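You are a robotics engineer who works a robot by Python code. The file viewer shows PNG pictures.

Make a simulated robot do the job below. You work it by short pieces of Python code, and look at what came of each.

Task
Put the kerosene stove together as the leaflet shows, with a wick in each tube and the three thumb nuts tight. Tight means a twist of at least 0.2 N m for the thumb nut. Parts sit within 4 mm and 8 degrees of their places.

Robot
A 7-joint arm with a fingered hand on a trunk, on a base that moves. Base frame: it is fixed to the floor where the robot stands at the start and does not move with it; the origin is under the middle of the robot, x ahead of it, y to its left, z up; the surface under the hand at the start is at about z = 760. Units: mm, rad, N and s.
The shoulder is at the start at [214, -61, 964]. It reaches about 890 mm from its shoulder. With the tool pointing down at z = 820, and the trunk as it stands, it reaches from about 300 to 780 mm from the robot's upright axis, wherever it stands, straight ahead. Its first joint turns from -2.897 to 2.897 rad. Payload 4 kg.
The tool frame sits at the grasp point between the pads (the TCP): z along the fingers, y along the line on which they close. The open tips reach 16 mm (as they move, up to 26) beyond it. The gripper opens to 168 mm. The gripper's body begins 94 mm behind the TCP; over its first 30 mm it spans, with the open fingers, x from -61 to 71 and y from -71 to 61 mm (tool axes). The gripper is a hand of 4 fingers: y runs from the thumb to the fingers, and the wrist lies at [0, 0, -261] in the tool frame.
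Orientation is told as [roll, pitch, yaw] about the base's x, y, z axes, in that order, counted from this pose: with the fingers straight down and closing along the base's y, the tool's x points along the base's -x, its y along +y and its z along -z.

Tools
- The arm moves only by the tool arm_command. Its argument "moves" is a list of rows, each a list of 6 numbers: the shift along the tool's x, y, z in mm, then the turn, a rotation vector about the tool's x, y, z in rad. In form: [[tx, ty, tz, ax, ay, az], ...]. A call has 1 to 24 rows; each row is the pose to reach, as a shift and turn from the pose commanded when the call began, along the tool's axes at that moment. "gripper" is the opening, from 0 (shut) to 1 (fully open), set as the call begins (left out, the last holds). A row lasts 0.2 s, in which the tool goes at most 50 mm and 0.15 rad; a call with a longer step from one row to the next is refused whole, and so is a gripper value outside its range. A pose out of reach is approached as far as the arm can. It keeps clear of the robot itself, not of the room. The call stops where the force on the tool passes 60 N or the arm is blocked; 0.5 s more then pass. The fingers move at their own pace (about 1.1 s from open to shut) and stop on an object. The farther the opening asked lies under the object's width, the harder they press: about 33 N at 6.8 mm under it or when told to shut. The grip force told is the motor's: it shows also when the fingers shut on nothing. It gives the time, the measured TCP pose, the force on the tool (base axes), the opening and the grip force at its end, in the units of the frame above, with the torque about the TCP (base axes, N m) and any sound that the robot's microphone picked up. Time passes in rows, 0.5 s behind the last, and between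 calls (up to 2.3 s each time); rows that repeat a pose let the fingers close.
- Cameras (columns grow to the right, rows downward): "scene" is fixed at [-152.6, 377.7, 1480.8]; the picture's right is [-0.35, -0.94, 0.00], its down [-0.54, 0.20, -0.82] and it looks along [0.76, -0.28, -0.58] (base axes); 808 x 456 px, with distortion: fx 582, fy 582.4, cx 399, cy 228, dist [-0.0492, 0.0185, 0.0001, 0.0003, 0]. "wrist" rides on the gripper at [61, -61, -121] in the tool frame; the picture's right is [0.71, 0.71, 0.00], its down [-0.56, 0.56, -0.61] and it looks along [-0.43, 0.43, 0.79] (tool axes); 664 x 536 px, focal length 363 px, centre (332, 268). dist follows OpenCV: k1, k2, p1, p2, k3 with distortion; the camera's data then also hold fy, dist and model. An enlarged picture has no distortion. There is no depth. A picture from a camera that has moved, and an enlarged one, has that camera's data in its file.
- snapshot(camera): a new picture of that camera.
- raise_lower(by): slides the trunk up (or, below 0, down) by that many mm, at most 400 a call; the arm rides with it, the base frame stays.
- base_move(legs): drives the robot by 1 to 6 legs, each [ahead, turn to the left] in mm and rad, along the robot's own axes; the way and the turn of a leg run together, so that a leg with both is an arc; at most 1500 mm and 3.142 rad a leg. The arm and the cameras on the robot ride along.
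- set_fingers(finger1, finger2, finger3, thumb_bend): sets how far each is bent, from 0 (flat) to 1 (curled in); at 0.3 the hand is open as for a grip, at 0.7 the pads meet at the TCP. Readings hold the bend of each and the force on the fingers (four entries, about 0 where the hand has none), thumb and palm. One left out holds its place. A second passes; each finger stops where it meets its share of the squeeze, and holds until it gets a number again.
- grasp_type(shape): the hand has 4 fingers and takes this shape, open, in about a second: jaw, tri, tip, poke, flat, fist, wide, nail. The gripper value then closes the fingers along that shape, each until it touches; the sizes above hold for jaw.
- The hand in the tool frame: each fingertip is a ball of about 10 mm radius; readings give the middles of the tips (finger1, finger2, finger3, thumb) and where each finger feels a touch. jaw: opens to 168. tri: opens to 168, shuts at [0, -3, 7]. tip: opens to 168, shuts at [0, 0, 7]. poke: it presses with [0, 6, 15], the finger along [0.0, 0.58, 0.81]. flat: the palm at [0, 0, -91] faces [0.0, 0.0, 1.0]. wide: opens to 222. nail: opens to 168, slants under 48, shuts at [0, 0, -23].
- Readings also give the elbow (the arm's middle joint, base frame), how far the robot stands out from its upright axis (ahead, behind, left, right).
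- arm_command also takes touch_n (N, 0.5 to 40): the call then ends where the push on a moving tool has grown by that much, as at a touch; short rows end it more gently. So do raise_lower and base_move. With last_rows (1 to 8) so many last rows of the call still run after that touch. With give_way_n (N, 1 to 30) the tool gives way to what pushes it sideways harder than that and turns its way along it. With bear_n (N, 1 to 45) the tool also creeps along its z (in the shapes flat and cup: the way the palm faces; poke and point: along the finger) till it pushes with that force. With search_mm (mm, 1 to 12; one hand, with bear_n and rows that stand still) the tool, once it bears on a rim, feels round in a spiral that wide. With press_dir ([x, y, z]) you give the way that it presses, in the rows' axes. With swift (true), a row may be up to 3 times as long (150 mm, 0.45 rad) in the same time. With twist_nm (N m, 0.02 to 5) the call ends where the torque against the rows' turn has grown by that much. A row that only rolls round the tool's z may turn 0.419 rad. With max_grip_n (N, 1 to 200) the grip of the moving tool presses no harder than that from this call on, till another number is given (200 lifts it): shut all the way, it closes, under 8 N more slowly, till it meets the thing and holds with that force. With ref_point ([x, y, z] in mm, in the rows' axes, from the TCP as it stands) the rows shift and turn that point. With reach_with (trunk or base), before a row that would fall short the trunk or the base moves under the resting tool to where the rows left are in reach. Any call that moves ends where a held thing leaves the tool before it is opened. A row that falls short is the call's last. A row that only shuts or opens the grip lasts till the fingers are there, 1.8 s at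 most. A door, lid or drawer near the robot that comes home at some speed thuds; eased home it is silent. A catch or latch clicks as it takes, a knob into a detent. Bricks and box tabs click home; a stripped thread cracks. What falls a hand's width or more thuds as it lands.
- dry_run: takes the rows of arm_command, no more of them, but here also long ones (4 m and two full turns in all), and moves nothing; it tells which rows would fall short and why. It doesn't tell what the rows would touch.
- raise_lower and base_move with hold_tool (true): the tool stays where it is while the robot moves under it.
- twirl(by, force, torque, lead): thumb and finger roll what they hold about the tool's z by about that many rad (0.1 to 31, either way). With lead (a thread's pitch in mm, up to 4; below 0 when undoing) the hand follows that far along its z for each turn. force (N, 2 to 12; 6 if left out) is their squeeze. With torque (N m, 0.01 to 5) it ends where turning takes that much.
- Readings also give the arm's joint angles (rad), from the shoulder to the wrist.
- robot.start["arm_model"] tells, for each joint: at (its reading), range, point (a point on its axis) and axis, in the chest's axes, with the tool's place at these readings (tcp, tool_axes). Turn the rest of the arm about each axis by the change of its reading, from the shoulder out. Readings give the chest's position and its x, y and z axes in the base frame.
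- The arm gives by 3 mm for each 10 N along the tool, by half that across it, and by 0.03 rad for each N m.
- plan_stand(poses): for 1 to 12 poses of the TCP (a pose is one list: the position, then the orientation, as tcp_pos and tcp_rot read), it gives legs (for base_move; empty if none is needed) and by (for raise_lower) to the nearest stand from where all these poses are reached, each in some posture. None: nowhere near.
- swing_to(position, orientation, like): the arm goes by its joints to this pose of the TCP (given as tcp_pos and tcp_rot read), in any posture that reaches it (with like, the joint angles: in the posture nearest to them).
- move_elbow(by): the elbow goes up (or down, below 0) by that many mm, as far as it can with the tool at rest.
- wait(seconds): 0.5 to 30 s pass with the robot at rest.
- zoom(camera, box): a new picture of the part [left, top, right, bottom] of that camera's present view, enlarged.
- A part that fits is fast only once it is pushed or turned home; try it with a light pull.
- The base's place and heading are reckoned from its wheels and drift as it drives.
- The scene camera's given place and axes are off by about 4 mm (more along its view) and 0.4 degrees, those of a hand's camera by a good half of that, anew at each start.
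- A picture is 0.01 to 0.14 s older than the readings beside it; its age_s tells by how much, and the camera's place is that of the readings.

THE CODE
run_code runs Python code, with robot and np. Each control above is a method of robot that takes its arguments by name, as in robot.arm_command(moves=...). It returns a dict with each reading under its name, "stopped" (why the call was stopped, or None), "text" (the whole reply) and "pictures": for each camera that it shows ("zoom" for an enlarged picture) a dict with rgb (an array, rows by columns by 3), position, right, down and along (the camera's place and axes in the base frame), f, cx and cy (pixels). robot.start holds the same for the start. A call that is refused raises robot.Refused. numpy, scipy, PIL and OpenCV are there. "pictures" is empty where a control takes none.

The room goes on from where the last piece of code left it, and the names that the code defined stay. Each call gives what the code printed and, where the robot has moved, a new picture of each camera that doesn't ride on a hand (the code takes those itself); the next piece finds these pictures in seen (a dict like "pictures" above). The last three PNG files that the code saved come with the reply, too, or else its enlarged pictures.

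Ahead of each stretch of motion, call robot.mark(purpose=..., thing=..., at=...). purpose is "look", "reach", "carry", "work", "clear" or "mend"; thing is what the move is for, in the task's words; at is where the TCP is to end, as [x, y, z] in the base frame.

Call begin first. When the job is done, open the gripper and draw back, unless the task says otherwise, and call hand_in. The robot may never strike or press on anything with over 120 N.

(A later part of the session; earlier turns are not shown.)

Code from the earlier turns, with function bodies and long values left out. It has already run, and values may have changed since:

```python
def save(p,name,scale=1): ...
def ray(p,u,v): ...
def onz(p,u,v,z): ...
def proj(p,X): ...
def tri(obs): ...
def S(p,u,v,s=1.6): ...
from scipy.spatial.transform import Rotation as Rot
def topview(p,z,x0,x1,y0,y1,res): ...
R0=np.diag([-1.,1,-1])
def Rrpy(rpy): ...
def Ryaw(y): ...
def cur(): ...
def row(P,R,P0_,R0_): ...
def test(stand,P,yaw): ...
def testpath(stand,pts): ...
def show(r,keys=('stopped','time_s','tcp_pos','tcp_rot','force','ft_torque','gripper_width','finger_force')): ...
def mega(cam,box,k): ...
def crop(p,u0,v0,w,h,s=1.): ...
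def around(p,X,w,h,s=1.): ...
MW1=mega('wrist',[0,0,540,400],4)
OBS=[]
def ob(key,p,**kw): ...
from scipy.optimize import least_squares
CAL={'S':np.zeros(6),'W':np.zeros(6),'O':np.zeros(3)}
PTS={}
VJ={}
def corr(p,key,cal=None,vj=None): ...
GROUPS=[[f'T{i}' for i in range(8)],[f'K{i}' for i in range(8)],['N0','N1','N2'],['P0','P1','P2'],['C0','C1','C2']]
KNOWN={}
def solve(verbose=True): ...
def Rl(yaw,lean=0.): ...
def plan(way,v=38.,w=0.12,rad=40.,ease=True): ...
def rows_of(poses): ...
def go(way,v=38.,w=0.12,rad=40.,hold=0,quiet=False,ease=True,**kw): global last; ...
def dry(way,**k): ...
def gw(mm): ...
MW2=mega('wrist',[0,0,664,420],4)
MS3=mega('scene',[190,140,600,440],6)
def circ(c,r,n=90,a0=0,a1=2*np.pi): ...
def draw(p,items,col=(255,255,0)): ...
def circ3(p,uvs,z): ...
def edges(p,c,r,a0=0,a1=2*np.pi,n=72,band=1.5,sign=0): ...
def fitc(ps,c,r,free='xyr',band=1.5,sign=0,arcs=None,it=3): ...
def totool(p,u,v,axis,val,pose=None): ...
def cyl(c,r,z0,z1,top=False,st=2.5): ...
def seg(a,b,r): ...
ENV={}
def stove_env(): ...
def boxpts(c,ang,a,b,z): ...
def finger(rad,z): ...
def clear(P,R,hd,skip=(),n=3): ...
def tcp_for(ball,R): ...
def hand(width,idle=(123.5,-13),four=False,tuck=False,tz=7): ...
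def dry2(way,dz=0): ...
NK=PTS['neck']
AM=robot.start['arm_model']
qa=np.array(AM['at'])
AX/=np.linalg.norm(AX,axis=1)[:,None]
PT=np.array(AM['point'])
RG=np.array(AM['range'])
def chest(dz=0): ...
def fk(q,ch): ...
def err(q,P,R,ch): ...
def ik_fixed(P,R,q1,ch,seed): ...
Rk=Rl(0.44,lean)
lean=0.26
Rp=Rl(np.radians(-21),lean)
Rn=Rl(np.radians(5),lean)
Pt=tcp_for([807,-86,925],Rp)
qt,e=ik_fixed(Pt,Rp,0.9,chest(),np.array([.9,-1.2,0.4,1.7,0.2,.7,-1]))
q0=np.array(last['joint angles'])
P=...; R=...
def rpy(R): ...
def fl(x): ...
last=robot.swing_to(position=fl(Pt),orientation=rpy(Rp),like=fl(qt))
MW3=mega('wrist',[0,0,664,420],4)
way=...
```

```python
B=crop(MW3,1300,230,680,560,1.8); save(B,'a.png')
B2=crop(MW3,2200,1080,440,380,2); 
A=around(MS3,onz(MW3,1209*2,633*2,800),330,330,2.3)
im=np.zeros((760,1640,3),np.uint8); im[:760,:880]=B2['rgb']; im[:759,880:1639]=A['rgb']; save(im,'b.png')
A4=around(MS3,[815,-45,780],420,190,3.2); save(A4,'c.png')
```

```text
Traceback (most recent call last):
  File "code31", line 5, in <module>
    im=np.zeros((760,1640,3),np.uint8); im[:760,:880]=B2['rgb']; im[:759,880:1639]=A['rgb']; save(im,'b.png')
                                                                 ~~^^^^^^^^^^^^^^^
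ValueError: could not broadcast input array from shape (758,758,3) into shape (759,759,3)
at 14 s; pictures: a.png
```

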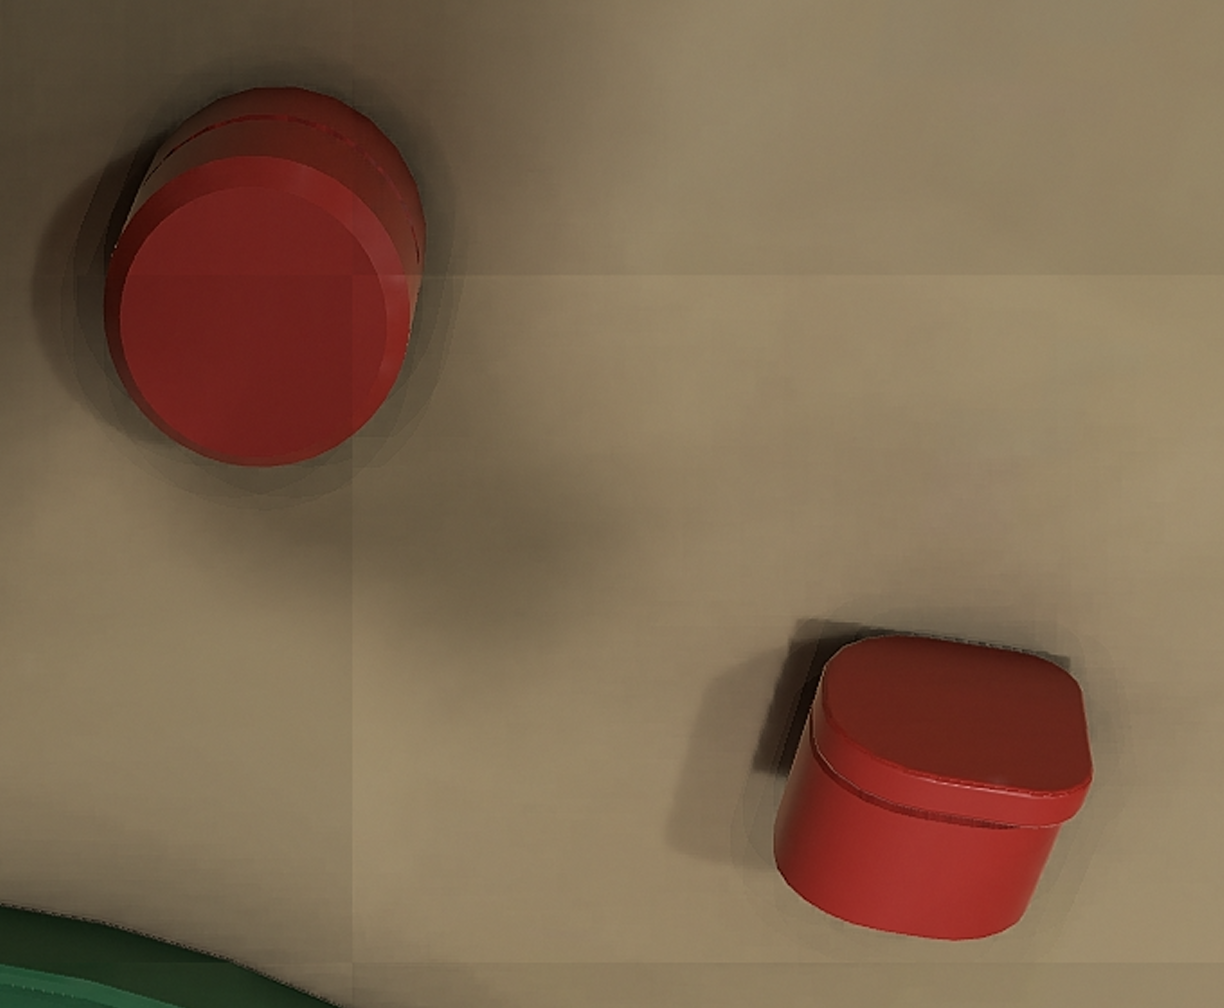

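```python
def side(ims,name):
    ims=[i['rgb'] if isinstance(i,dict) else i for i in ims]; h=max(i.shape[0] for i in ims)
    save(np.concatenate([np.pad(i,((0,h-i.shape[0]),(0,0),(0,0))) for i in ims],1),name); return np.cumsum([0]+[i.shape[1] for i in ims])
print(side([B2,A],'b.png'))
A4=around(MS3,[815,-45,780],420,190,3.2); save(A4,'c.png')
```

```text
[   0  880 1638]
at 14 s; pictures: b.png, c.png
```

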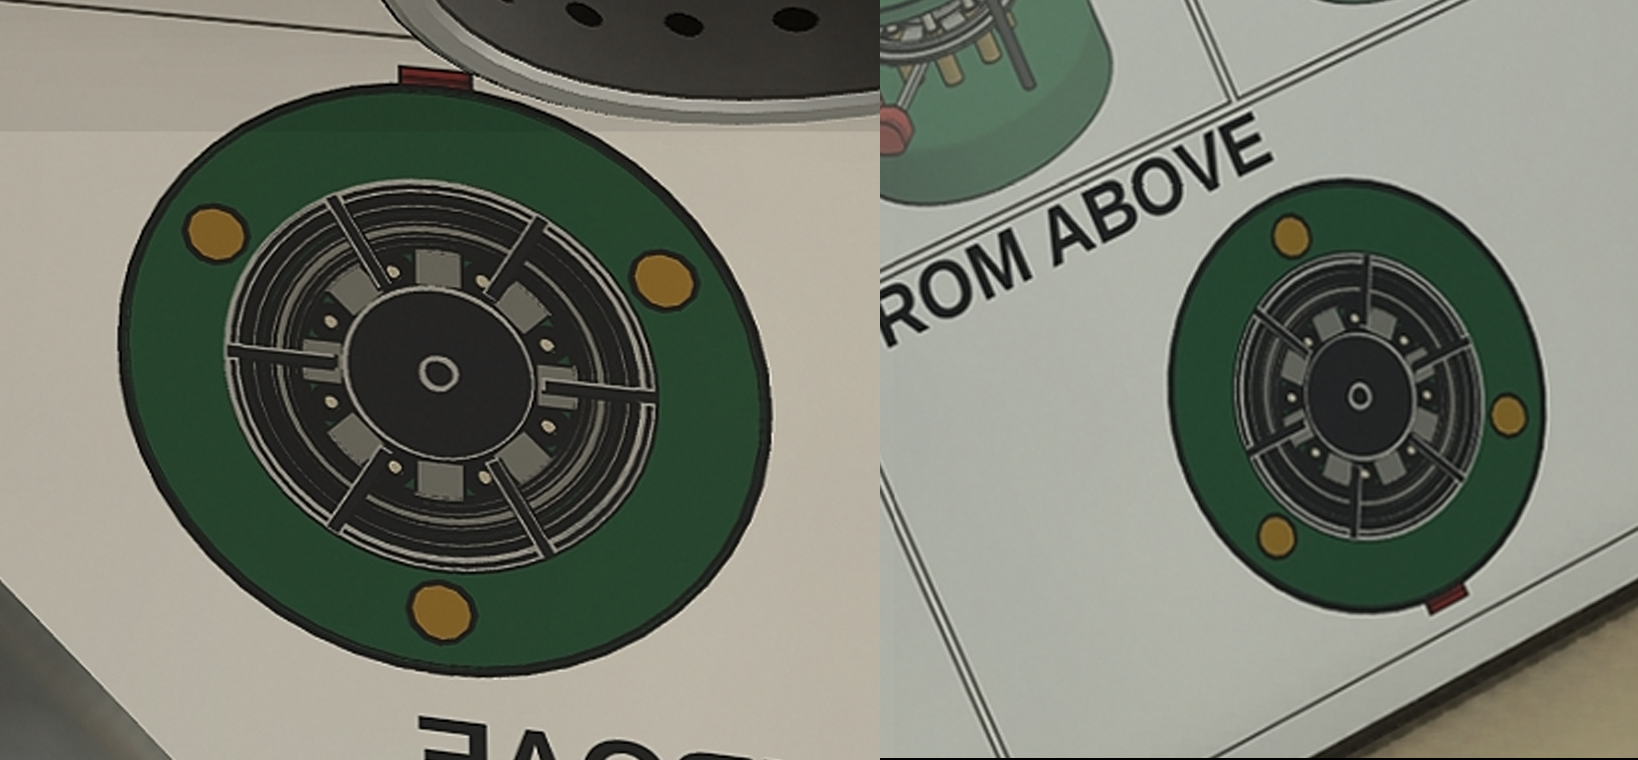

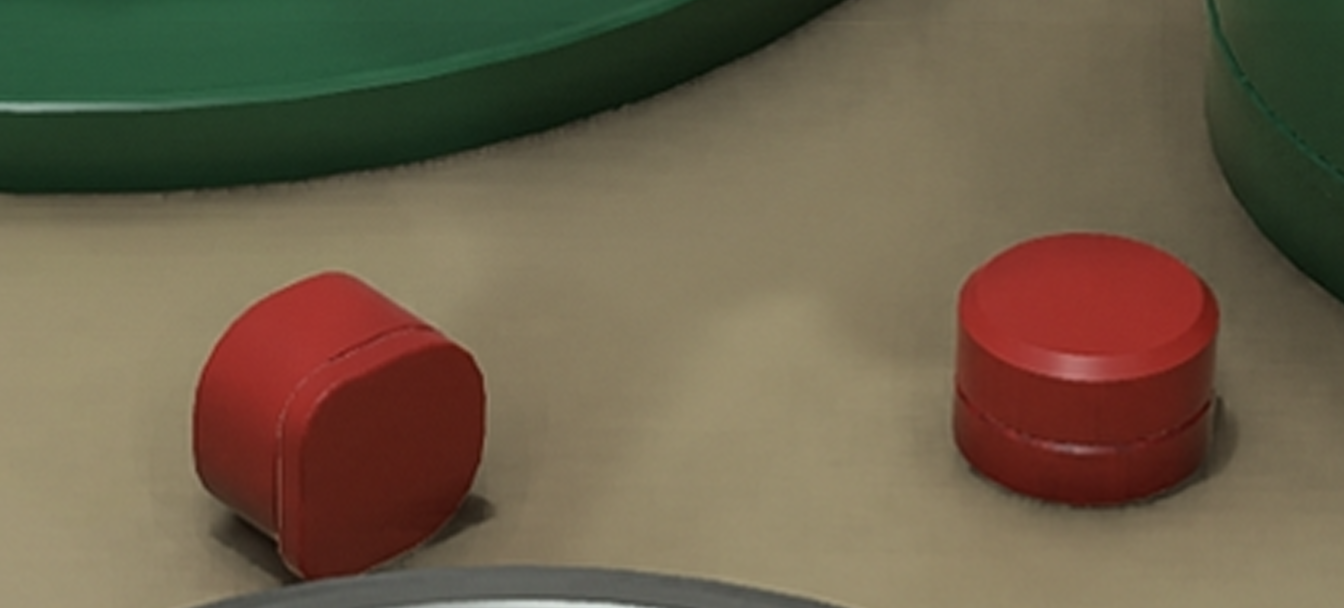

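```python
OBS[:]=[o for o in OBS if o[2]!='cap']
ob('W3',B,cap=(254,321)); ob('S',A4,cap=(1089,294.5))
ob('W3',B2,L0=(438,374),L1=(442,613),L2=(663,282),L3=(216,234))
ob('S',A,L0=(480,397),L1=(411,236),L2=(396,537),L3=(628,415))
solve()
Bc=corr(B,'W3'); A4c=corr(A4,'S'); W3c=corr(MW3,'W3'); Sc=corr(MS3,'S')
zt=PTS['cap'][2]
print('cap side',circ3(Bc,[(105,310),(409,310),(255,155),(260,466)],zt-2))
for z in (760,763,766): print('cap bottom',z,circ3(Bc,[(280,87),(426,235),(190,120),(380,130)],z),circ3(A4c,[(954,430),(1080,506),(1213,435),(1000,490),(1170,488)],z))
for z in (760,763,766): print('drum bottom',z,circ3(W3c,[(1224,300),(1190,110),(1140,0),(1200,450)],z),fitc(W3c,[844,-194,z],66,band=4,arcs=[(-1.2,0.4)]))
for z in (852,856,860): print('drum top',z,circ3(W3c,[(86,160),(110,0),(200,470),(425,720),(1075,600),(1000,330),(720,0)],z))
```

```text
CAL {'S': array([ 1.99,  0.63,  1.86,  8.18, -5.66, -3.9 ]), 'W': array([-0.33, -0.41, -0.76, -3.21, -2.45,  0.16]), 'O': array([ 0.17, -4.36,  9.49])} sd [2.33 2.48 3.32 1.7  1.73 2.33 0.76 1.75 1.67 2.33 1.67 1.58] cost 10.189685687356672
S None {}
O0 [ 0.   -0.    0.04 -0.09 -0.11  0.04] {'T5': 0.42}
W1 [-0.   -0.02 -0.    0.14  0.06 -0.02] {}
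W2 [ 0.01  0.02 -0.    0.14 -0.02 -0.22] {'T5': 0.31}
W3 [-0.01  0.01 -0.03 -0.13  0.08  0.12] {}
C0 [698.95 101.89 928.37] [1.29 1.16 2.36]
C1 [527.11 117.78 928.37] [0.96 1.23 2.35]
C2 [599.45 -38.1  928.37] [1.23 1.68 2.36]
K0 [431.07 176.25 879.1 ] [1.24 1.22 2.45]
K1 [413.86 214.17 879.09] [1.33 1.17 2.45]
K2 [396.76 251.92 879.09] [1.42 1.14 2.45]
K3 [379.41 289.82 879.08] [1.52 1.14 2.45]
K4 [468.83 193.58 879.14] [1.16 1.16 2.45]
K5 [451.8  231.35 879.12] [1.25 1.12 2.45]
K6 [434.54 269.16 879.1 ] [1.34 1.1  2.45]
K7 [417.24 306.98 879.07] [1.43 1.1  2.46]
L0 [871.7  189.29 808.04] [1.56 1.   2.42]
L1 [883.47 195.2  831.19] [1.54 1.   2.39]
L2 [855.71 207.   796.56] [1.58 1.01 2.44]
L3 [875.98 165.82 796.69] [1.56 0.99 2.43]
N0 [762.1  187.84 791.39] [1.   1.07 2.79]
N1 [713.26 220.13 791.38] [0.89 1.05 2.78]
N2 [ 574.09 -124.21  791.38] [1.24 2.31 2.79]
P0 [697.84 102.2  946.88] [0.74 1.15 2.27]
P1 [527.3  117.83 946.91] [0.92 1.22 2.26]
P2 [599.22 -36.98 946.89] [1.05 1.66 2.27]
T0 [652.63  62.53 867.67] [0.74 1.3  2.44]
T1 [638.49  93.64 867.71] [0.76 1.24 2.44]
T2 [606.56 105.48 867.64] [0.79 1.23 2.44]
T3 [575.66  91.16 867.61] [0.83 1.29 2.44]
T4 [563.84  59.17 867.62] [0.82 1.38 2.43]
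T5 [578.07  27.9  867.72] [0.79 1.46 2.43]
T6 [610.03  16.4  867.63] [0.74 1.46 2.43]
T7 [640.99  30.69 867.67] [0.73 1.4  2.44]
cap [814.07 -90.06 783.59] [1.65 0.95 2.52]
neck [517.17  64.44 836.7 ] [0.95 1.44 2.51]
shaft [495.33   7.81 841.8 ] [1.21 1.63 2.65]
cap side (array([814.58, -89.96, 781.59]), 14.72, 0.07)
cap bottom 760 (array([816.64, -89.47, 760.  ]), 14.82, 0.06) (array([820.13, -92.98, 760.  ]), 14.95, 0.41)
cap bottom 763 (array([815.35, -89.68, 763.  ]), 14.65, 0.05) (array([816.07, -91.02, 763.  ]), 14.89, 0.41)
cap bottom 766 (array([814.06, -89.89, 766.  ]), 14.49, 0.05) (array([812.02, -89.07, 766.  ]), 14.83, 0.41)
drum bottom 760 (array([ 853.9 , -207.25,  760.  ]), 80.05, 0.11) (array([ 828.62, -185.75,  760.  ,   82.87]), 0.72, 70)
drum bottom 763 (array([ 852.2 , -206.17,  763.  ]), 79.16, 0.11) (array([ 848.87, -196.6 ,  763.  ,   66.33]), 0.04, 72)
drum bottom 766 (array([ 850.5 , -205.09,  766.  ]), 78.28, 0.11) (array([ 847.21, -195.6 ,  766.  ,   65.59]), 0.04, 72)
drum top 852 (array([ 850.2 , -198.12,  852.  ]), 70.5, 1.01)
drum top 856 (array([ 846.86, -196.14,  856.  ]), 68.94, 0.99)
drum top 860 (array([ 843.53, -194.16,  860.  ]), 67.37, 0.97)
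at 14 s; pictures: none, as the robot has not moved
```

```python
TZ=764.5; CEN=np.mean([PTS[f'T{i}'] for i in range(8)],0); stove_env()
ENV['drum']=cyl([847,-196],68.3,TZ,856); ENV['cap']=cyl(PTS['cap'],14.7,TZ,783.6,True)
CP=np.array([814.3,-90,778.])
for w_ in (46,38):
  for yd in range(-26,-16,2):
    R=Rl(np.radians(yd),lean); print(w_,yd,[clear(CP+[0,0,h]-9*R[:,2],R,hand(w_,tuck=True,tz=9),skip=('cap','table'),n=1)[0] for h in (0,15,30,50,75)])
```

```text
46 -26 [(1.7, 'drum', 'f3'), (3.7, 'drum', 'f3'), (9.7, 'drum', 'f3'), (10.3, 'drum', 'th'), (10.5, 'drum', 'th')]
46 -24 [(4.3, 'drum', 'f3'), (6.8, 'drum', 'f3'), (8.9, 'drum', 'th'), (8.9, 'drum', 'th'), (9.4, 'drum', 'th')]
46 -22 [(6.5, 'drum', 'f3'), (6.8, 'drum', 'th'), (7.1, 'drum', 'th'), (7.4, 'drum', 'th'), (8.3, 'drum', 'th')]
46 -20 [(4.7, 'drum', 'th'), (4.7, 'drum', 'th'), (5.1, 'drum', 'th'), (5.9, 'drum', 'th'), (7.3, 'drum', 'th')]
46 -18 [(2.6, 'drum', 'th'), (2.6, 'drum', 'th'), (3.0, 'drum', 'th'), (4.3, 'drum', 'th'), (6.3, 'drum', 'th')]
38 -26 [(1.7, 'drum', 'f3'), (3.7, 'drum', 'f3'), (9.7, 'drum', 'f3'), (11.8, 'drum', 'th'), (12.4, 'drum', 'th')]
38 -24 [(4.3, 'drum', 'f3'), (6.8, 'drum', 'f3'), (9.8, 'drum', 'th'), (10.4, 'drum', 'th'), (11.5, 'drum', 'th')]
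38 -22 [(6.5, 'drum', 'f3'), (7.6, 'drum', 'th'), (7.8, 'drum', 'th'), (8.9, 'drum', 'th'), (10.5, 'drum', 'th')]
38 -20 [(5.6, 'drum', 'th'), (5.6, 'drum', 'th'), (5.8, 'drum', 'th'), (7.4, 'drum', 'th'), (9.6, 'drum', 'th')]
38 -18 [(3.6, 'drum', 'th'), (3.6, 'drum', 'th'), (3.8, 'drum', 'th'), (6.0, 'drum', 'th'), (8.8, 'drum', 'th')]
at 14 s; pictures: none, as the robot has not moved
```

```python
Rp=Rl(np.radians(-22),lean); PG=CP-9*Rp[:,2]
go([(PG+[0,0,35],Rp)],v=30)
MW4=mega('wrist',[200,120,520,400],4)
go([(PG+[0,0,0.5],Rp)],v=8,touch_n=3); print(PG,last['fingertips'],last['finger forces'])
MW5=mega('wrist',[200,120,520,400],4)
side([crop(MW4,0,0,1280,1120,.6),crop(MW5,0,0,1280,1120,.6)],'a.png')
r=robot.zoom(camera='scene',box=[390,160,525,236]); save(r['pictures']['zoom'],'b.png',1.5)
```

```text
stopped=None | time_s=15.2 | tcp_pos=[811.8, -88.1, 822.3] | tcp_rot=[-0.003, -0.261, -0.382] | force=[-0.5, -0.1, 0.0] | ft_torque=[-0.01, -0.04, 0.0] | gripper_width=56.9 | finger_force=0.1
stopped=None | time_s=17.1 | tcp_pos=[811.6, -90.4, 785.3] | tcp_rot=[0.001, -0.254, -0.389] | force=[-1.0, 0.2, 0.5] | ft_torque=[0.01, -0.03, 0.03] | gripper_width=56.9 | finger_force=0.1
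[812.15 -89.13 786.7 ] [[-23.3, 0.0, -53.0], [0.0, 32.9, 6.5], [-124.4, 1.1, -13.3], [-0.4, -33.5, 7.0]] [0.1, 0.0, 0.0, 0.0, 0.0, 0.1]
at 17 s; pictures: scene, a.png, b.png
```

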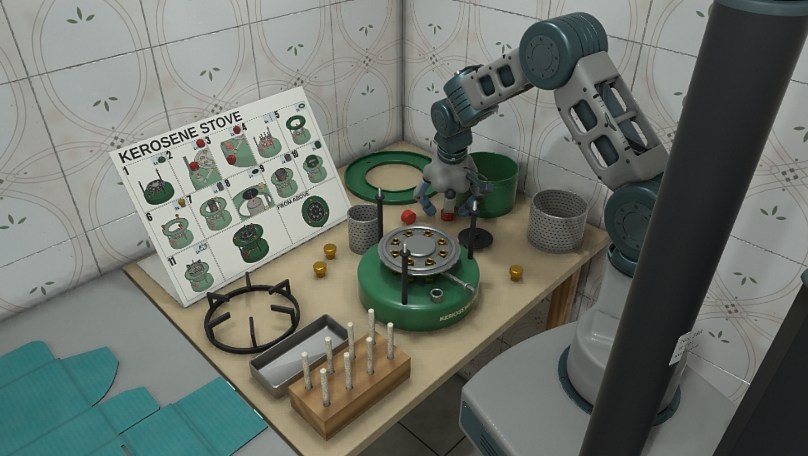

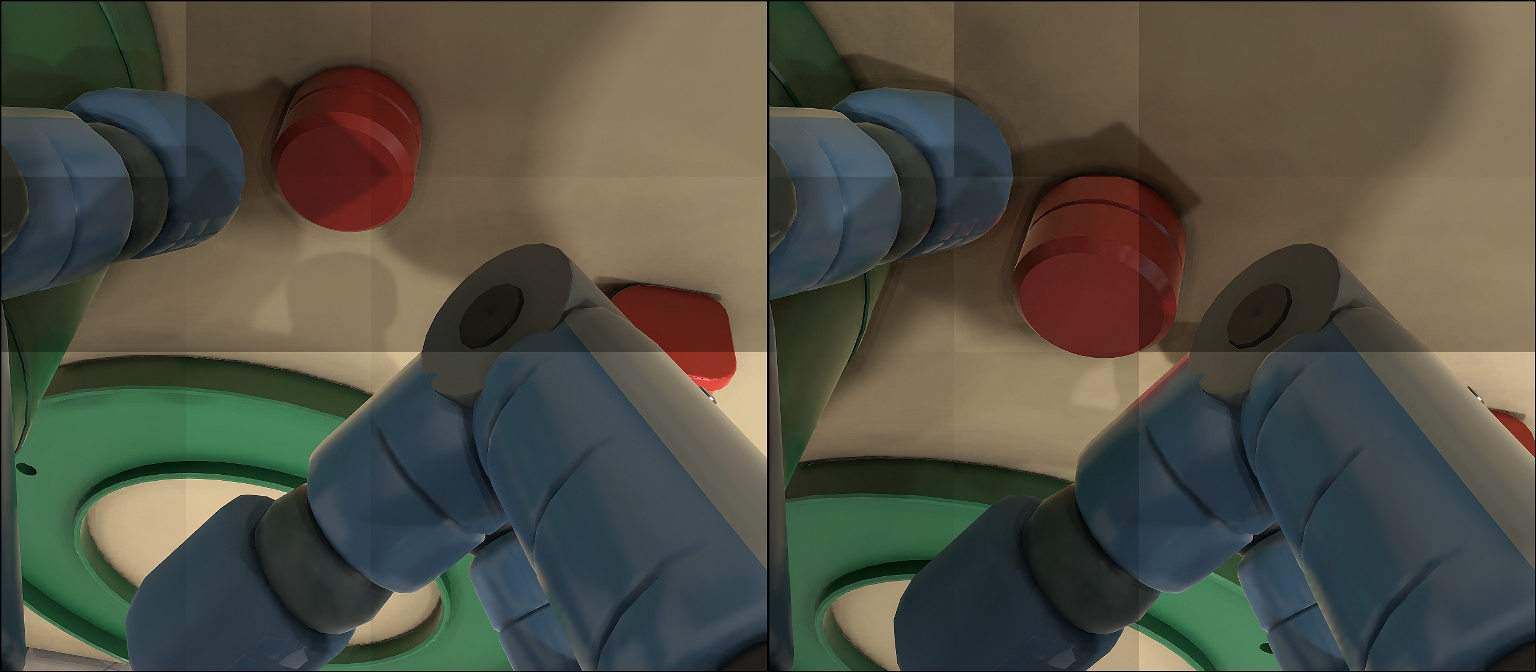

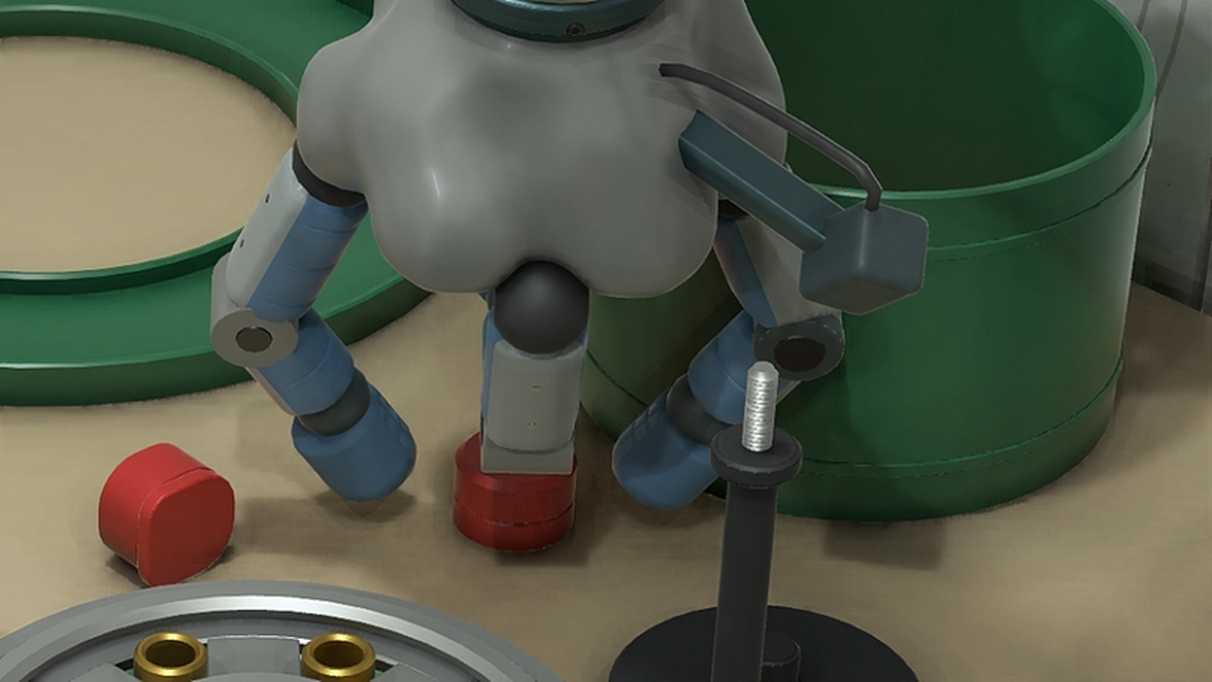

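```python
def cam2tool(p):
    """picture with its camera expressed in the tool frame"""
    q=corr(p,'Wx'); P,R=p['tcp']; q['position']=R.T@(q['position']-P)
    for k in ('right','down','along'): q[k]=R.T@q[k]
    return q
def pickc(p,key,name,c,r,**k):
    q=corr(p,key); x,e,n=fitc(q,c,r,**k); ob(key,p,**{name:tuple(proj(q,x[:3]))}); return x,e,n
for key,p in (('W4',MW4),('W5',MW5)):
    q=corr(p,key); print(onz(q,*{'W4':(341/.6,180/.6),'W5':(323/.6,304/.6)}[key],783.6)); print(pickc(p,key,'cap',PTS['cap'],12.7,band=1.0))
print(fitc(corr(MW3,'W3'),PTS['cap'],12.7,band=1.))
solve(False); print(PTS['cap'],PTS['neck'])
p0,r0=cur(); print('cap in tool',r0.T@(PTS['cap']-[0,0,6]-p0))
```

```text
[812.29 -89.52 783.6 ]
(array([812.7 , -89.73, 783.59,  12.77]), 0.02, 72)
[813.34 -91.84 783.6 ]
(array([814.35, -91.45, 783.59,  12.91]), 0.04, 71)
(array([814.65, -90.02, 783.59,  12.82]), 0.02, 67)
CAL {'S': array([ 1.91,  1.06,  1.25,  7.81, -5.38, -4.66]), 'W': array([-0.1 , -0.68, -0.38, -2.04, -2.64, -0.27]), 'O': array([-0.01, -4.28,  9.36])} sd [2.32 2.46 3.24 1.51 1.68 2.28 0.73 1.76 1.62 2.15 1.62 1.55] cost 18.562974388780525
[813.83 -90.32 782.69] [516.91  64.17 835.75]
cap in tool [0.2  0.91 8.84]
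at 17 s; pictures: none, as the robot has not moved
```

```python
for p in (MW1,MW2,MW3,MW4,MW5):
    P,R=p['tcp']; print(R.T@(p['position']-P),1000*(R.T@p['along']),1000*(R.T@p['right']),p['f'])
print(VJ)
robot.mark(purpose='reach',thing='filler cap',at=fl(PG))
last=robot.set_fingers(finger2=0.75,thumb_bend=0.75); print(last['text'])
MW6=mega('wrist',[200,120,520,400],4); save(crop(MW6,0,0,1280,1120,.7),'a.png')
r=robot.zoom(camera='scene',box=[390,160,525,236]); save(r['pictures']['zoom'],'b.png',1.5)
```

```text
[  60.34  -60.18 -121.34] [-435.89  433.99  788.46] [707.5  706.74   1.91] 1450.4
[  60.93  -58.77 -121.07] [-436.16  433.39  788.56] [707.08 707.07   2.38] 1450.4
[  60.62  -59.09 -119.84] [-434.65  433.24  789.46] [707.11 707.1    1.19] 1450.4
[  62.4   -60.22 -121.13] [-434.96  435.78  787.97] [708.7  705.52   1.01] 1450.4
[  58.9   -61.79 -122.49] [-434.91  435.02  788.4 ] [707.7  706.57   0.47] 1450.4
{'O0': array([-0.  , -0.  ,  0.02, -0.05, -0.06,  0.04]), 'W1': array([-0.02, -0.01, -0.01,  0.24,  0.15, -0.05]), 'W2': array([ 0.02,  0.01, -0.01,  0.11, -0.03, -0.21]), 'W3': array([-0.07, -0.08, -0.06, -0.33,  0.26,  0.02]), 'W4': array([ 0.29, -0.29,  0.17, -0.33, -0.57, -0.34]), 'W5': array([-0.19,  0.44, -0.11,  0.34,  0.31,  0.42])}
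time_s: 18.4
tcp_pos: [811.8, -92.9, 790.4]
tcp_rot: [0.003, -0.257, -0.394]
force: [-1.4, -3.1, 6.9]
mean force: [-1.16, -1.99, 4.2]
ft_torque: [0.19, -0.08, -0.02]
gripper_width: 47.7
finger_force: 17.0
shape: fingers
bend: [1.0, 0.57, 0.04, 0.71]
finger forces: [0.0, 13.4, 0.1, 0.1, 19.8, 0.1]
fingertips: [[-23.3, 0.0, -53.0], [0.2, 34.9, 11.8], [-124.4, 1.1, -13.3], [0.4, -6.1, 4.5]]
touch: [-, [1.4, 28.8, 14.3], -, [0.6, -0.5, 7.6]]
joint angles: [0.916, -1.108, 0.71, 1.653, 0.201, 0.572, -0.972]
elbow: [531.1, -128.9, 1220.9]
trunk travel left (down, up): [-528.0, 62.0]
robot x, y, heading: [171.1, -85.5, 0.14]
stands out: [754.0, 263.0, 267.0, 267.0]
chest position: [166.1, -84.9, 1044.5]
chest axes: [[0.9901, 0.1401, 0.0009], [-0.1401, 0.9901, 0.0003], [-0.0009, -0.0004, 1.0]]
at 18 s; pictures: scene, a.png, b.png
```

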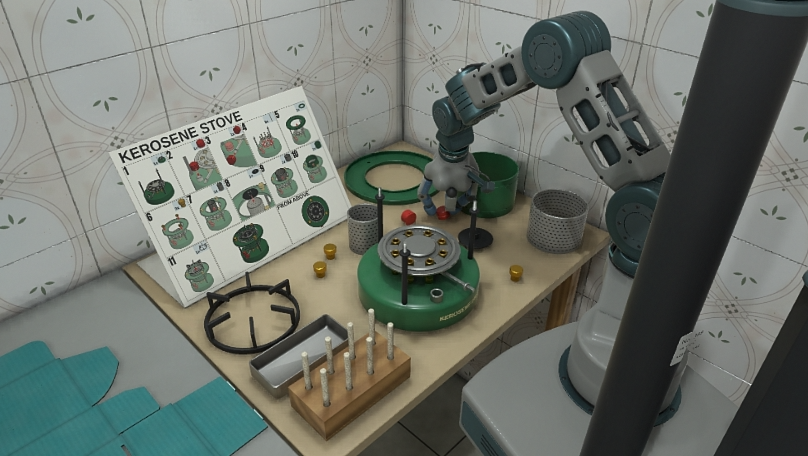

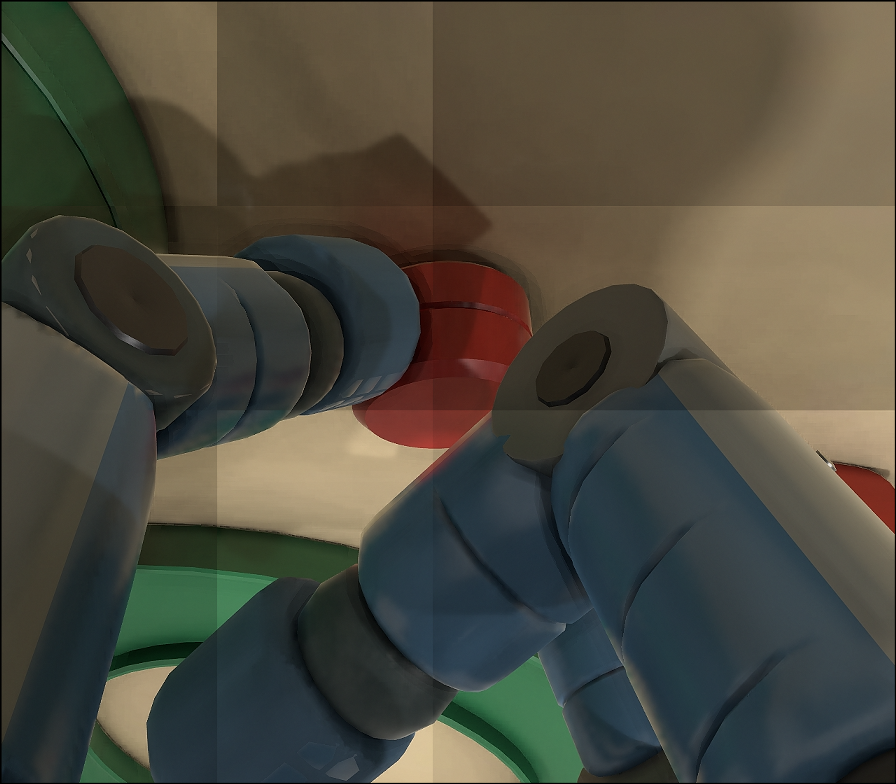

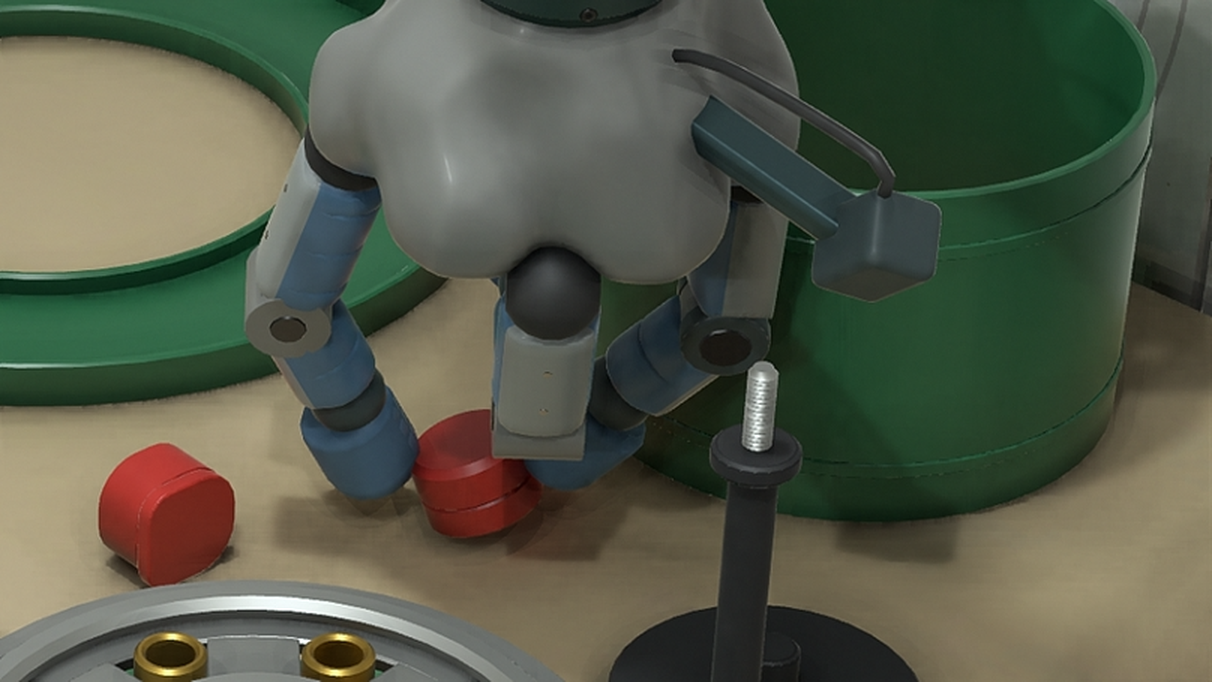

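```python
robot.mark(purpose='mend',thing='filler cap',at=[812,-90,790])
last=robot.arm_command(moves=[fl(list(Rp.T@np.array([0,0,3.5]))+[0,0,0])]); show(last); print(last['fingertips'],last['finger forces'])
last=robot.set_fingers(finger2=0.55,thumb_bend=0.6); show(last); print(last['fingertips'],last['finger forces'],last['bend'])
MW6=mega('wrist',[200,120,520,400],4); save(crop(MW6,0,0,1280,1120,.7),'a.png')
r=robot.zoom(camera='scene',box=[390,160,525,236]); ZS=r['pictures']['zoom']; save(ZS,'b.png',1.5)
P,R=MW6['tcp']; print(R.T@(MW6['position']-P))
print(robot.snapshot(camera='wrist').keys())
```

```text
stopped=None | time_s=19.1 | tcp_pos=[813.1, -90.7, 791.8] | tcp_rot=[0.005, -0.258, -0.39] | force=[-0.6, -1.2, 2.7] | ft_torque=[0.04, -0.04, -0.01] | gripper_width=47.0 | finger_force=13.2
[[-23.3, 0.0, -53.0], [0.0, 34.0, 12.8], [-124.4, 1.1, -13.3], [0.4, -6.1, 4.5]] [0.1, 12.2, 0.0, 0.0, 14.2, 0.1]
stopped=None | time_s=20.4 | tcp_pos=[812.1, -90.9, 789.5] | tcp_rot=[0.0, -0.253, -0.39] | force=[0.5, 0.0, -0.6] | ft_torque=[0.01, 0.0, 0.01] | gripper_width=55.6 | finger_force=0.1
[[-23.3, 0.0, -53.0], [-0.2, 41.2, 7.2], [-124.4, 1.1, -13.3], [0.2, -30.9, 7.2]] [0.0, 0.0, 0.1, 0.0, 0.0, 0.1] [1.0, 0.55, 0.04, 0.6]
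[  61.14  -61.07 -120.64]
dict_keys(['stopped', 'text', 'taken', 'pictures'])
at 20 s; pictures: scene, a.png, b.png
```

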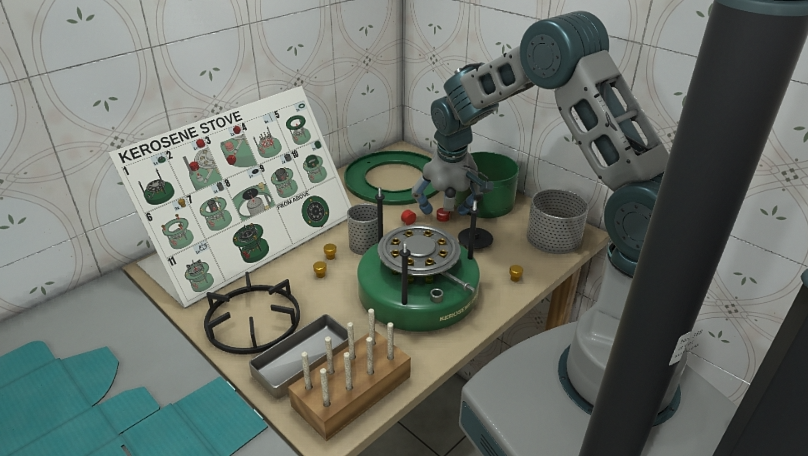

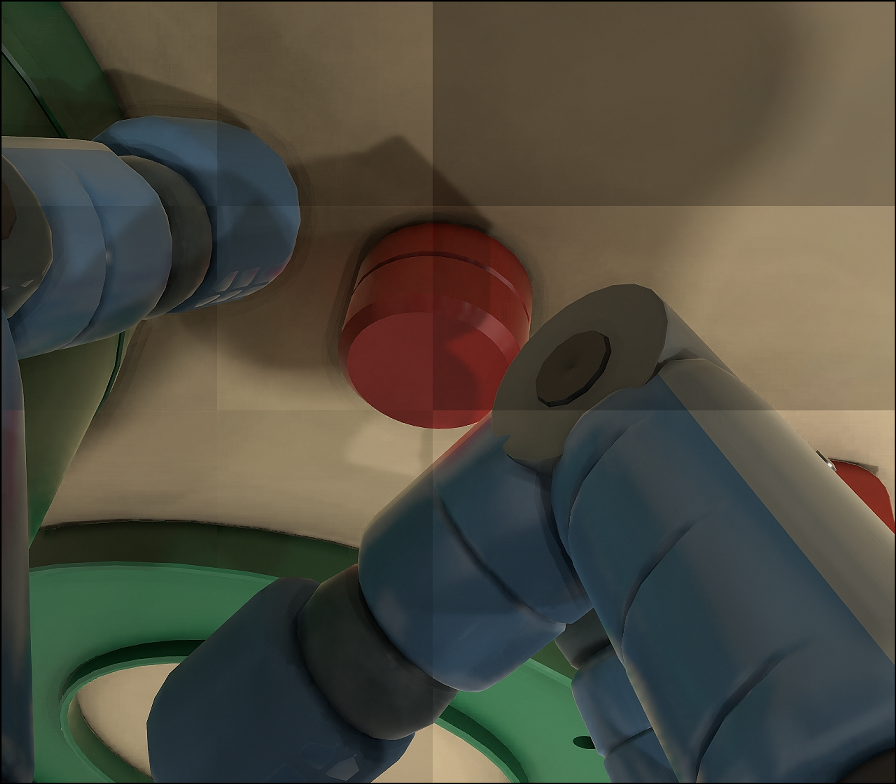

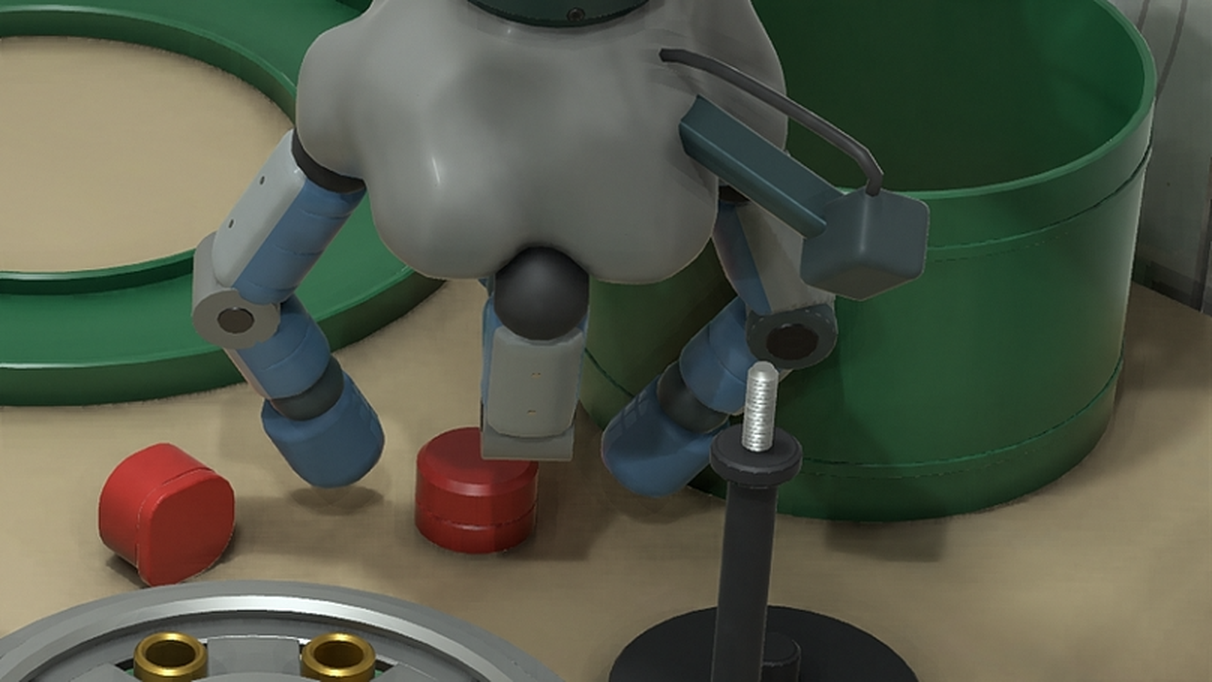

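```python
HE_p=np.array([61.,-61.,-121.])
HE=np.mean([p['tcp'][1].T@np.stack([p['right'],p['down'],p['along']],1) for p in (MW1,MW2,MW3,MW4,MW5,MW6)],0); U,_,Vt=np.linalg.svd(HE); HE=U@Vt
HE_p=np.mean([p['tcp'][1].T@(p['position']-p['tcp'][0]) for p in (MW1,MW2,MW3,MW4,MW5,MW6)],0); print(HE_p)
def viatcp(p):
    P,R=p['tcp']; q=dict(p); M=R@HE; q.update(position=P+R@HE_p,right=M[:,0],down=M[:,1],along=M[:,2]); return q
for k,p in (('W3',MW3),('W4',MW4),('W5',MW5)):
    o=[o for o in OBS if o[0]==k and o[2]=='cap'][0]; pp=dict(o[1]); pp['tcp']=p['tcp']
    print(k,onz(corr(pp,'Wx'),o[3],o[4],783),onz(corr(viatcp(pp),'Wx'),o[3],o[4],783))
q=corr(MW6,'Wx'); c0=onz(q,432/.7,369/.7,783); print(c0,fitc(q,c0,12.8,band=1.),fitc(corr(viatcp(MW6),'Wx'),c0,12.8,band=1.))
q=corr(ZS,'S'); print(circ3(q,[S(None,u,v,1.5)[1:] for u,v in [(416,470),(476,496),(440,435),(530,482)]],781))
r1=robot.snapshot(camera='wrist'); r2=robot.snapshot(camera='wrist'); print(r1['text'],r1['pictures']['wrist']['position'],r2['pictures']['wrist']['position'],MW6['position'])
```

```text
[  60.72  -60.19 -121.09]
W3 [813.91 -90.12 783.  ] [814.15 -90.75 783.  ]
W4 [812.61 -89.68 783.  ] [814.39 -90.46 783.  ]
W5 [814.28 -91.38 783.  ] [811.78 -89.88 783.  ]
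[812.89 -82.15 783.  ] (array([814.16, -82.33, 783.  ,  12.63]), 0.02, 67) (array([812.1 , -81.72, 783.  ,  13.06]), 0.17, 42)
(array([815.9 , -80.65, 781.  ]), 15.01, 0.27)
taken [ 706.2 -113.4  891. ] [ 706.2 -113.4  891. ] [ 706.2 -113.4  891. ]
at 20 s; pictures: none, as the robot has not moved
```

```python
def rmean(Rs,w=None): return Rot.from_matrix(np.array(Rs)).mean(w).as_matrix()
def read(): return np.array(last['tcp_pos'],float),Rrpy(last['tcp_rot'])
def camtool(p):
    M=np.stack([p['right'],p['down'],p['along']],1); U,_,Vt=np.linalg.svd(M); R=U@Vt@HE.T; return np.array(p['position'])-R@HE_p,R
EST=None
def fuse(prior=None,wp=0.45):
    """best guess of the tool pose from the commanded pose and the two noisy readings"""
    global EST
    p1,r1=read(); p2,r2=camtool(robot.snapshot(camera='wrist')['pictures']['wrist']); p=(p1+p2)/2
    if prior is not None and np.linalg.norm(prior-p)<2.5: p=wp*prior+(1-wp)*p
    EST=(p,rmean([r1,r2])); return EST
def cur(): return EST[0].copy(),EST[1].copy()
def setpose(p,pose):
    P,R=pose; M=R@HE; p.update(position=P+R@HE_p,right=M[:,0],down=M[:,1],along=M[:,2],tcp=pose); return p
def wpic(box=(200,120,520,400),k=4): return setpose(mega('wrist',list(box),k),cur())
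def cam2tool(p): return corr(setpose(dict(p),(np.zeros(3),np.eye(3))),'Wx')
def go(way,v=38.,w=0.12,rad=40.,hold=0,quiet=False,ease=True,**kw):
    global last,EST
    poses=plan(way,v,w,rad,ease); poses+=[poses[-1]]*hold
    while poses:
        ch,poses=poses[:24],poses[24:]
        last=robot.arm_command(moves=rows_of(ch),**kw); kw.pop('gripper',None); EST=ch[-1]
        if last['stopped']: break
    fuse(None if last['stopped'] or 'bear_n' in kw else EST[0])
    if not quiet: print('est',EST[0],np.array(rpy(EST[1])).round(3).tolist(),end=' '); show(last,('stopped','time_s','force','ft_torque','gripper_width','finger_force'))
    return last
def fing(**kw):
    global last
    last=robot.set_fingers(**kw); print('bend',last['bend'],'tips',last['fingertips'],'F',last['finger forces'],'touch',last.get('touch'),'force',last['force'])
# re-pose the old hand pictures with averaged readings
OLD={'W1':MW1,'W2':MW2,'W3':MW3,'W4':MW4,'W5':MW5}
for k,p in OLD.items():
    a=camtool(p); pose=((a[0]+p['tcp'][0])/2,rmean([a[1],p['tcp'][1]])); setpose(p,pose)
    for o in OBS:
        if o[0]==k: setpose(o[1],pose)
VJ.clear(); VSIG=np.array([.55,.55,.55,.8,.8,.8])
import inspect
def solve(verbose=True,only=None):
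    names=sorted({o[2] for o in OBS}); cnt={n:len({o[0] for o in OBS if o[2]==n}) for n in names}
    good=[n for n in names if cnt[n]>1 or n in KNOWN or any(n in g and any(cnt.get(m,0)>1 for m in g) for g in GROUPS)]
    ob_=[o for o in OBS if o[2] in good]; views=sorted({o[0] for o in ob_ if o[0]!='S'})
    X0=[]
    for n in good:
        oo=[o for o in ob_ if o[2]==n]
        X0.append(PTS[n] if n in PTS else KNOWN[n][0] if n in KNOWN else tri([(corr(o[1],o[0]),o[3],o[4]) for o in oo])[0] if cnt[n]>1 else onz(oo[0][1],oo[0][3],oo[0][4],850))
    x0=np.concatenate([CAL['S'],CAL['W'],CAL['O'],np.concatenate([VJ.get(v,np.zeros(6)) for v in views]),np.ravel(X0)])
    nv=len(views); keys=['S']+views; base={}
    for k in keys:
        oo=[o for o in ob_ if o[0]==k]
        base[k]=(oo[0][1],np.array([good.index(o[2]) for o in oo]),np.array([[(o[3]-o[1]['cx'])/o[1]['f'],(o[4]-o[1]['cy'])/o[1]['f']] for o in oo]),[o[2] for o in oo])
    def unpack(x): return {'S':x[:6],'W':x[6:12],'O':x[12:15]},{v:x[15+6*i:21+6*i] for i,v in enumerate(views)},x[15+6*nv:].reshape(-1,3)
    def res(x,det=False):
        cal,vj,X=unpack(x); out=[];dd={}
        for k in keys:
            p,idx,xy,nn=base[k]; q=corr(p,k,cal,vj); D=X[idx]-q['position']; z=D@q['along']
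            e=(np.stack([D@q['right'],D@q['down']],1)/z[:,None]-xy)*z[:,None]; out.append(e.ravel()/0.2); dd[k]=dict(zip(nn,np.linalg.norm(e,axis=1).round(2)))
        if det: return dd
        out+=[cal['S']/[8,8,8,12,12,12],cal['W']/[2,2,2,4,4,4],cal['O']/[8,8,15]]+[vj[v]/VSIG for v in views]
        for g in GROUPS:
            zz=np.array([X[good.index(n),2] for n in g if n in good])
            if len(zz)>1: out.append((zz-zz.mean())/0.15)
        for n,(v,sg) in KNOWN.items():
            if n in good: out.append((X[good.index(n)]-v)/sg)
        return np.concatenate(out)
    s=least_squares(res,x0,loss='soft_l1',f_scale=2.,max_nfev=30)
    cal,vj,X=unpack(s.x); CAL.update(cal); VJ.update(vj); PTS.update(dict(zip(good,X)))
    sd=np.sqrt(np.diag(np.linalg.inv(s.jac.T@s.jac)))
    print('CAL',CAL,'sd',sd[:12],'cost',round(s.cost,1))
    if verbose:
        for k,d in res(s.x,True).items(): print(k,VJ.get(k),{n:float(e) for n,e in d.items() if e>0.3})
        for n,x,e in zip(good,X,sd[15+6*nv:].reshape(-1,3)):
            if only is None or n in only: print(n,x,e)
solve(only=['cap','neck','shaft','P1','T0'])
fuse(); setpose(MW6,cur()); q=corr(MW6,'Wx'); zt=PTS['cap'][2]
x,e,n=fitc(q,onz(q,432/.7,369/.7,zt),12.8,band=1.); print(x,e,n,EST[0])
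CP=np.array([x[0],x[1],zt-6.5])
go([(CP-7*Rp[:,2],Rp)],v=8)
fing(finger2=0.655,thumb_bend=0.64)
MW7=wpic(); save(crop(MW7,0,0,1280,1120,.7),'a.png')
r=robot.zoom(camera='scene',box=[390,160,525,236]); ZS=r['pictures']['zoom']; save(ZS,'b.png',1.5)
```

```text
CAL {'S': array([ 2.52,  1.45, -1.16,  8.2 , -6.14, -4.09]), 'W': array([-0.12, -0.58, -0.85, -3.29, -2.32, -0.13]), 'O': array([-0.57, -4.46,  9.7 ])} sd [2.51 2.42 3.69 1.43 1.99 2.23 0.95 1.78 1.68 2.04 1.86 1.85] cost 15.6
S None {}
O0 [-0.   -0.02  0.12 -0.09 -0.07  0.04] {'T5': 0.43}
W1 [ 0.   -0.12  0.16  0.24  0.03 -0.02] {}
W2 [ 0.06  0.09 -0.07  0.18 -0.02 -0.37] {'T5': 0.31}
W3 [-0.2   0.09 -0.38 -0.26  0.22  0.24] {}
W4 [ 0.02 -0.22 -0.01 -0.07 -0.   -0.05] {}
W5 [ 0.12  0.19  0.17  0.05 -0.07  0.04] {}
P1 [527.04 117.8  946.03] [1.04 1.38 2.22]
T0 [652.87  62.38 866.49] [0.99 1.48 2.4 ]
cap [813.85 -90.16 782.87] [1.72 1.19 2.34]
neck [516.89  64.22 835.41] [1.04 1.57 2.5 ]
shaft [495.06   7.34 840.47] [1.18 1.75 2.59]
[815.09 -81.66 782.87  12.73] 0.02 67 [811.85 -91.25 789.29]
est [814.07 -80.39 783.49] [0.002, -0.265, -0.379] stopped=None | time_s=21.4 | force=[-0.2, -0.9, 0.1] | ft_torque=[0.03, 0.02, 0.01] | gripper_width=55.6 | finger_force=0.0
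bend [1.0, 0.65, 0.04, 0.64] tips [[-23.3, 0.0, -53.0], [0.1, 20.0, 7.5], [-124.4, 1.1, -13.3], [0.5, -24.3, 6.1]] F [0.1, 4.5, 0.2, 0.1, 4.4, 0.1] touch [None, [-0.8, 13.0, 7.5], None, [-0.7, -17.6, 7.0]] force [0.5, 0.3, -0.3]
at 23 s; pictures: scene, a.png, b.png
```

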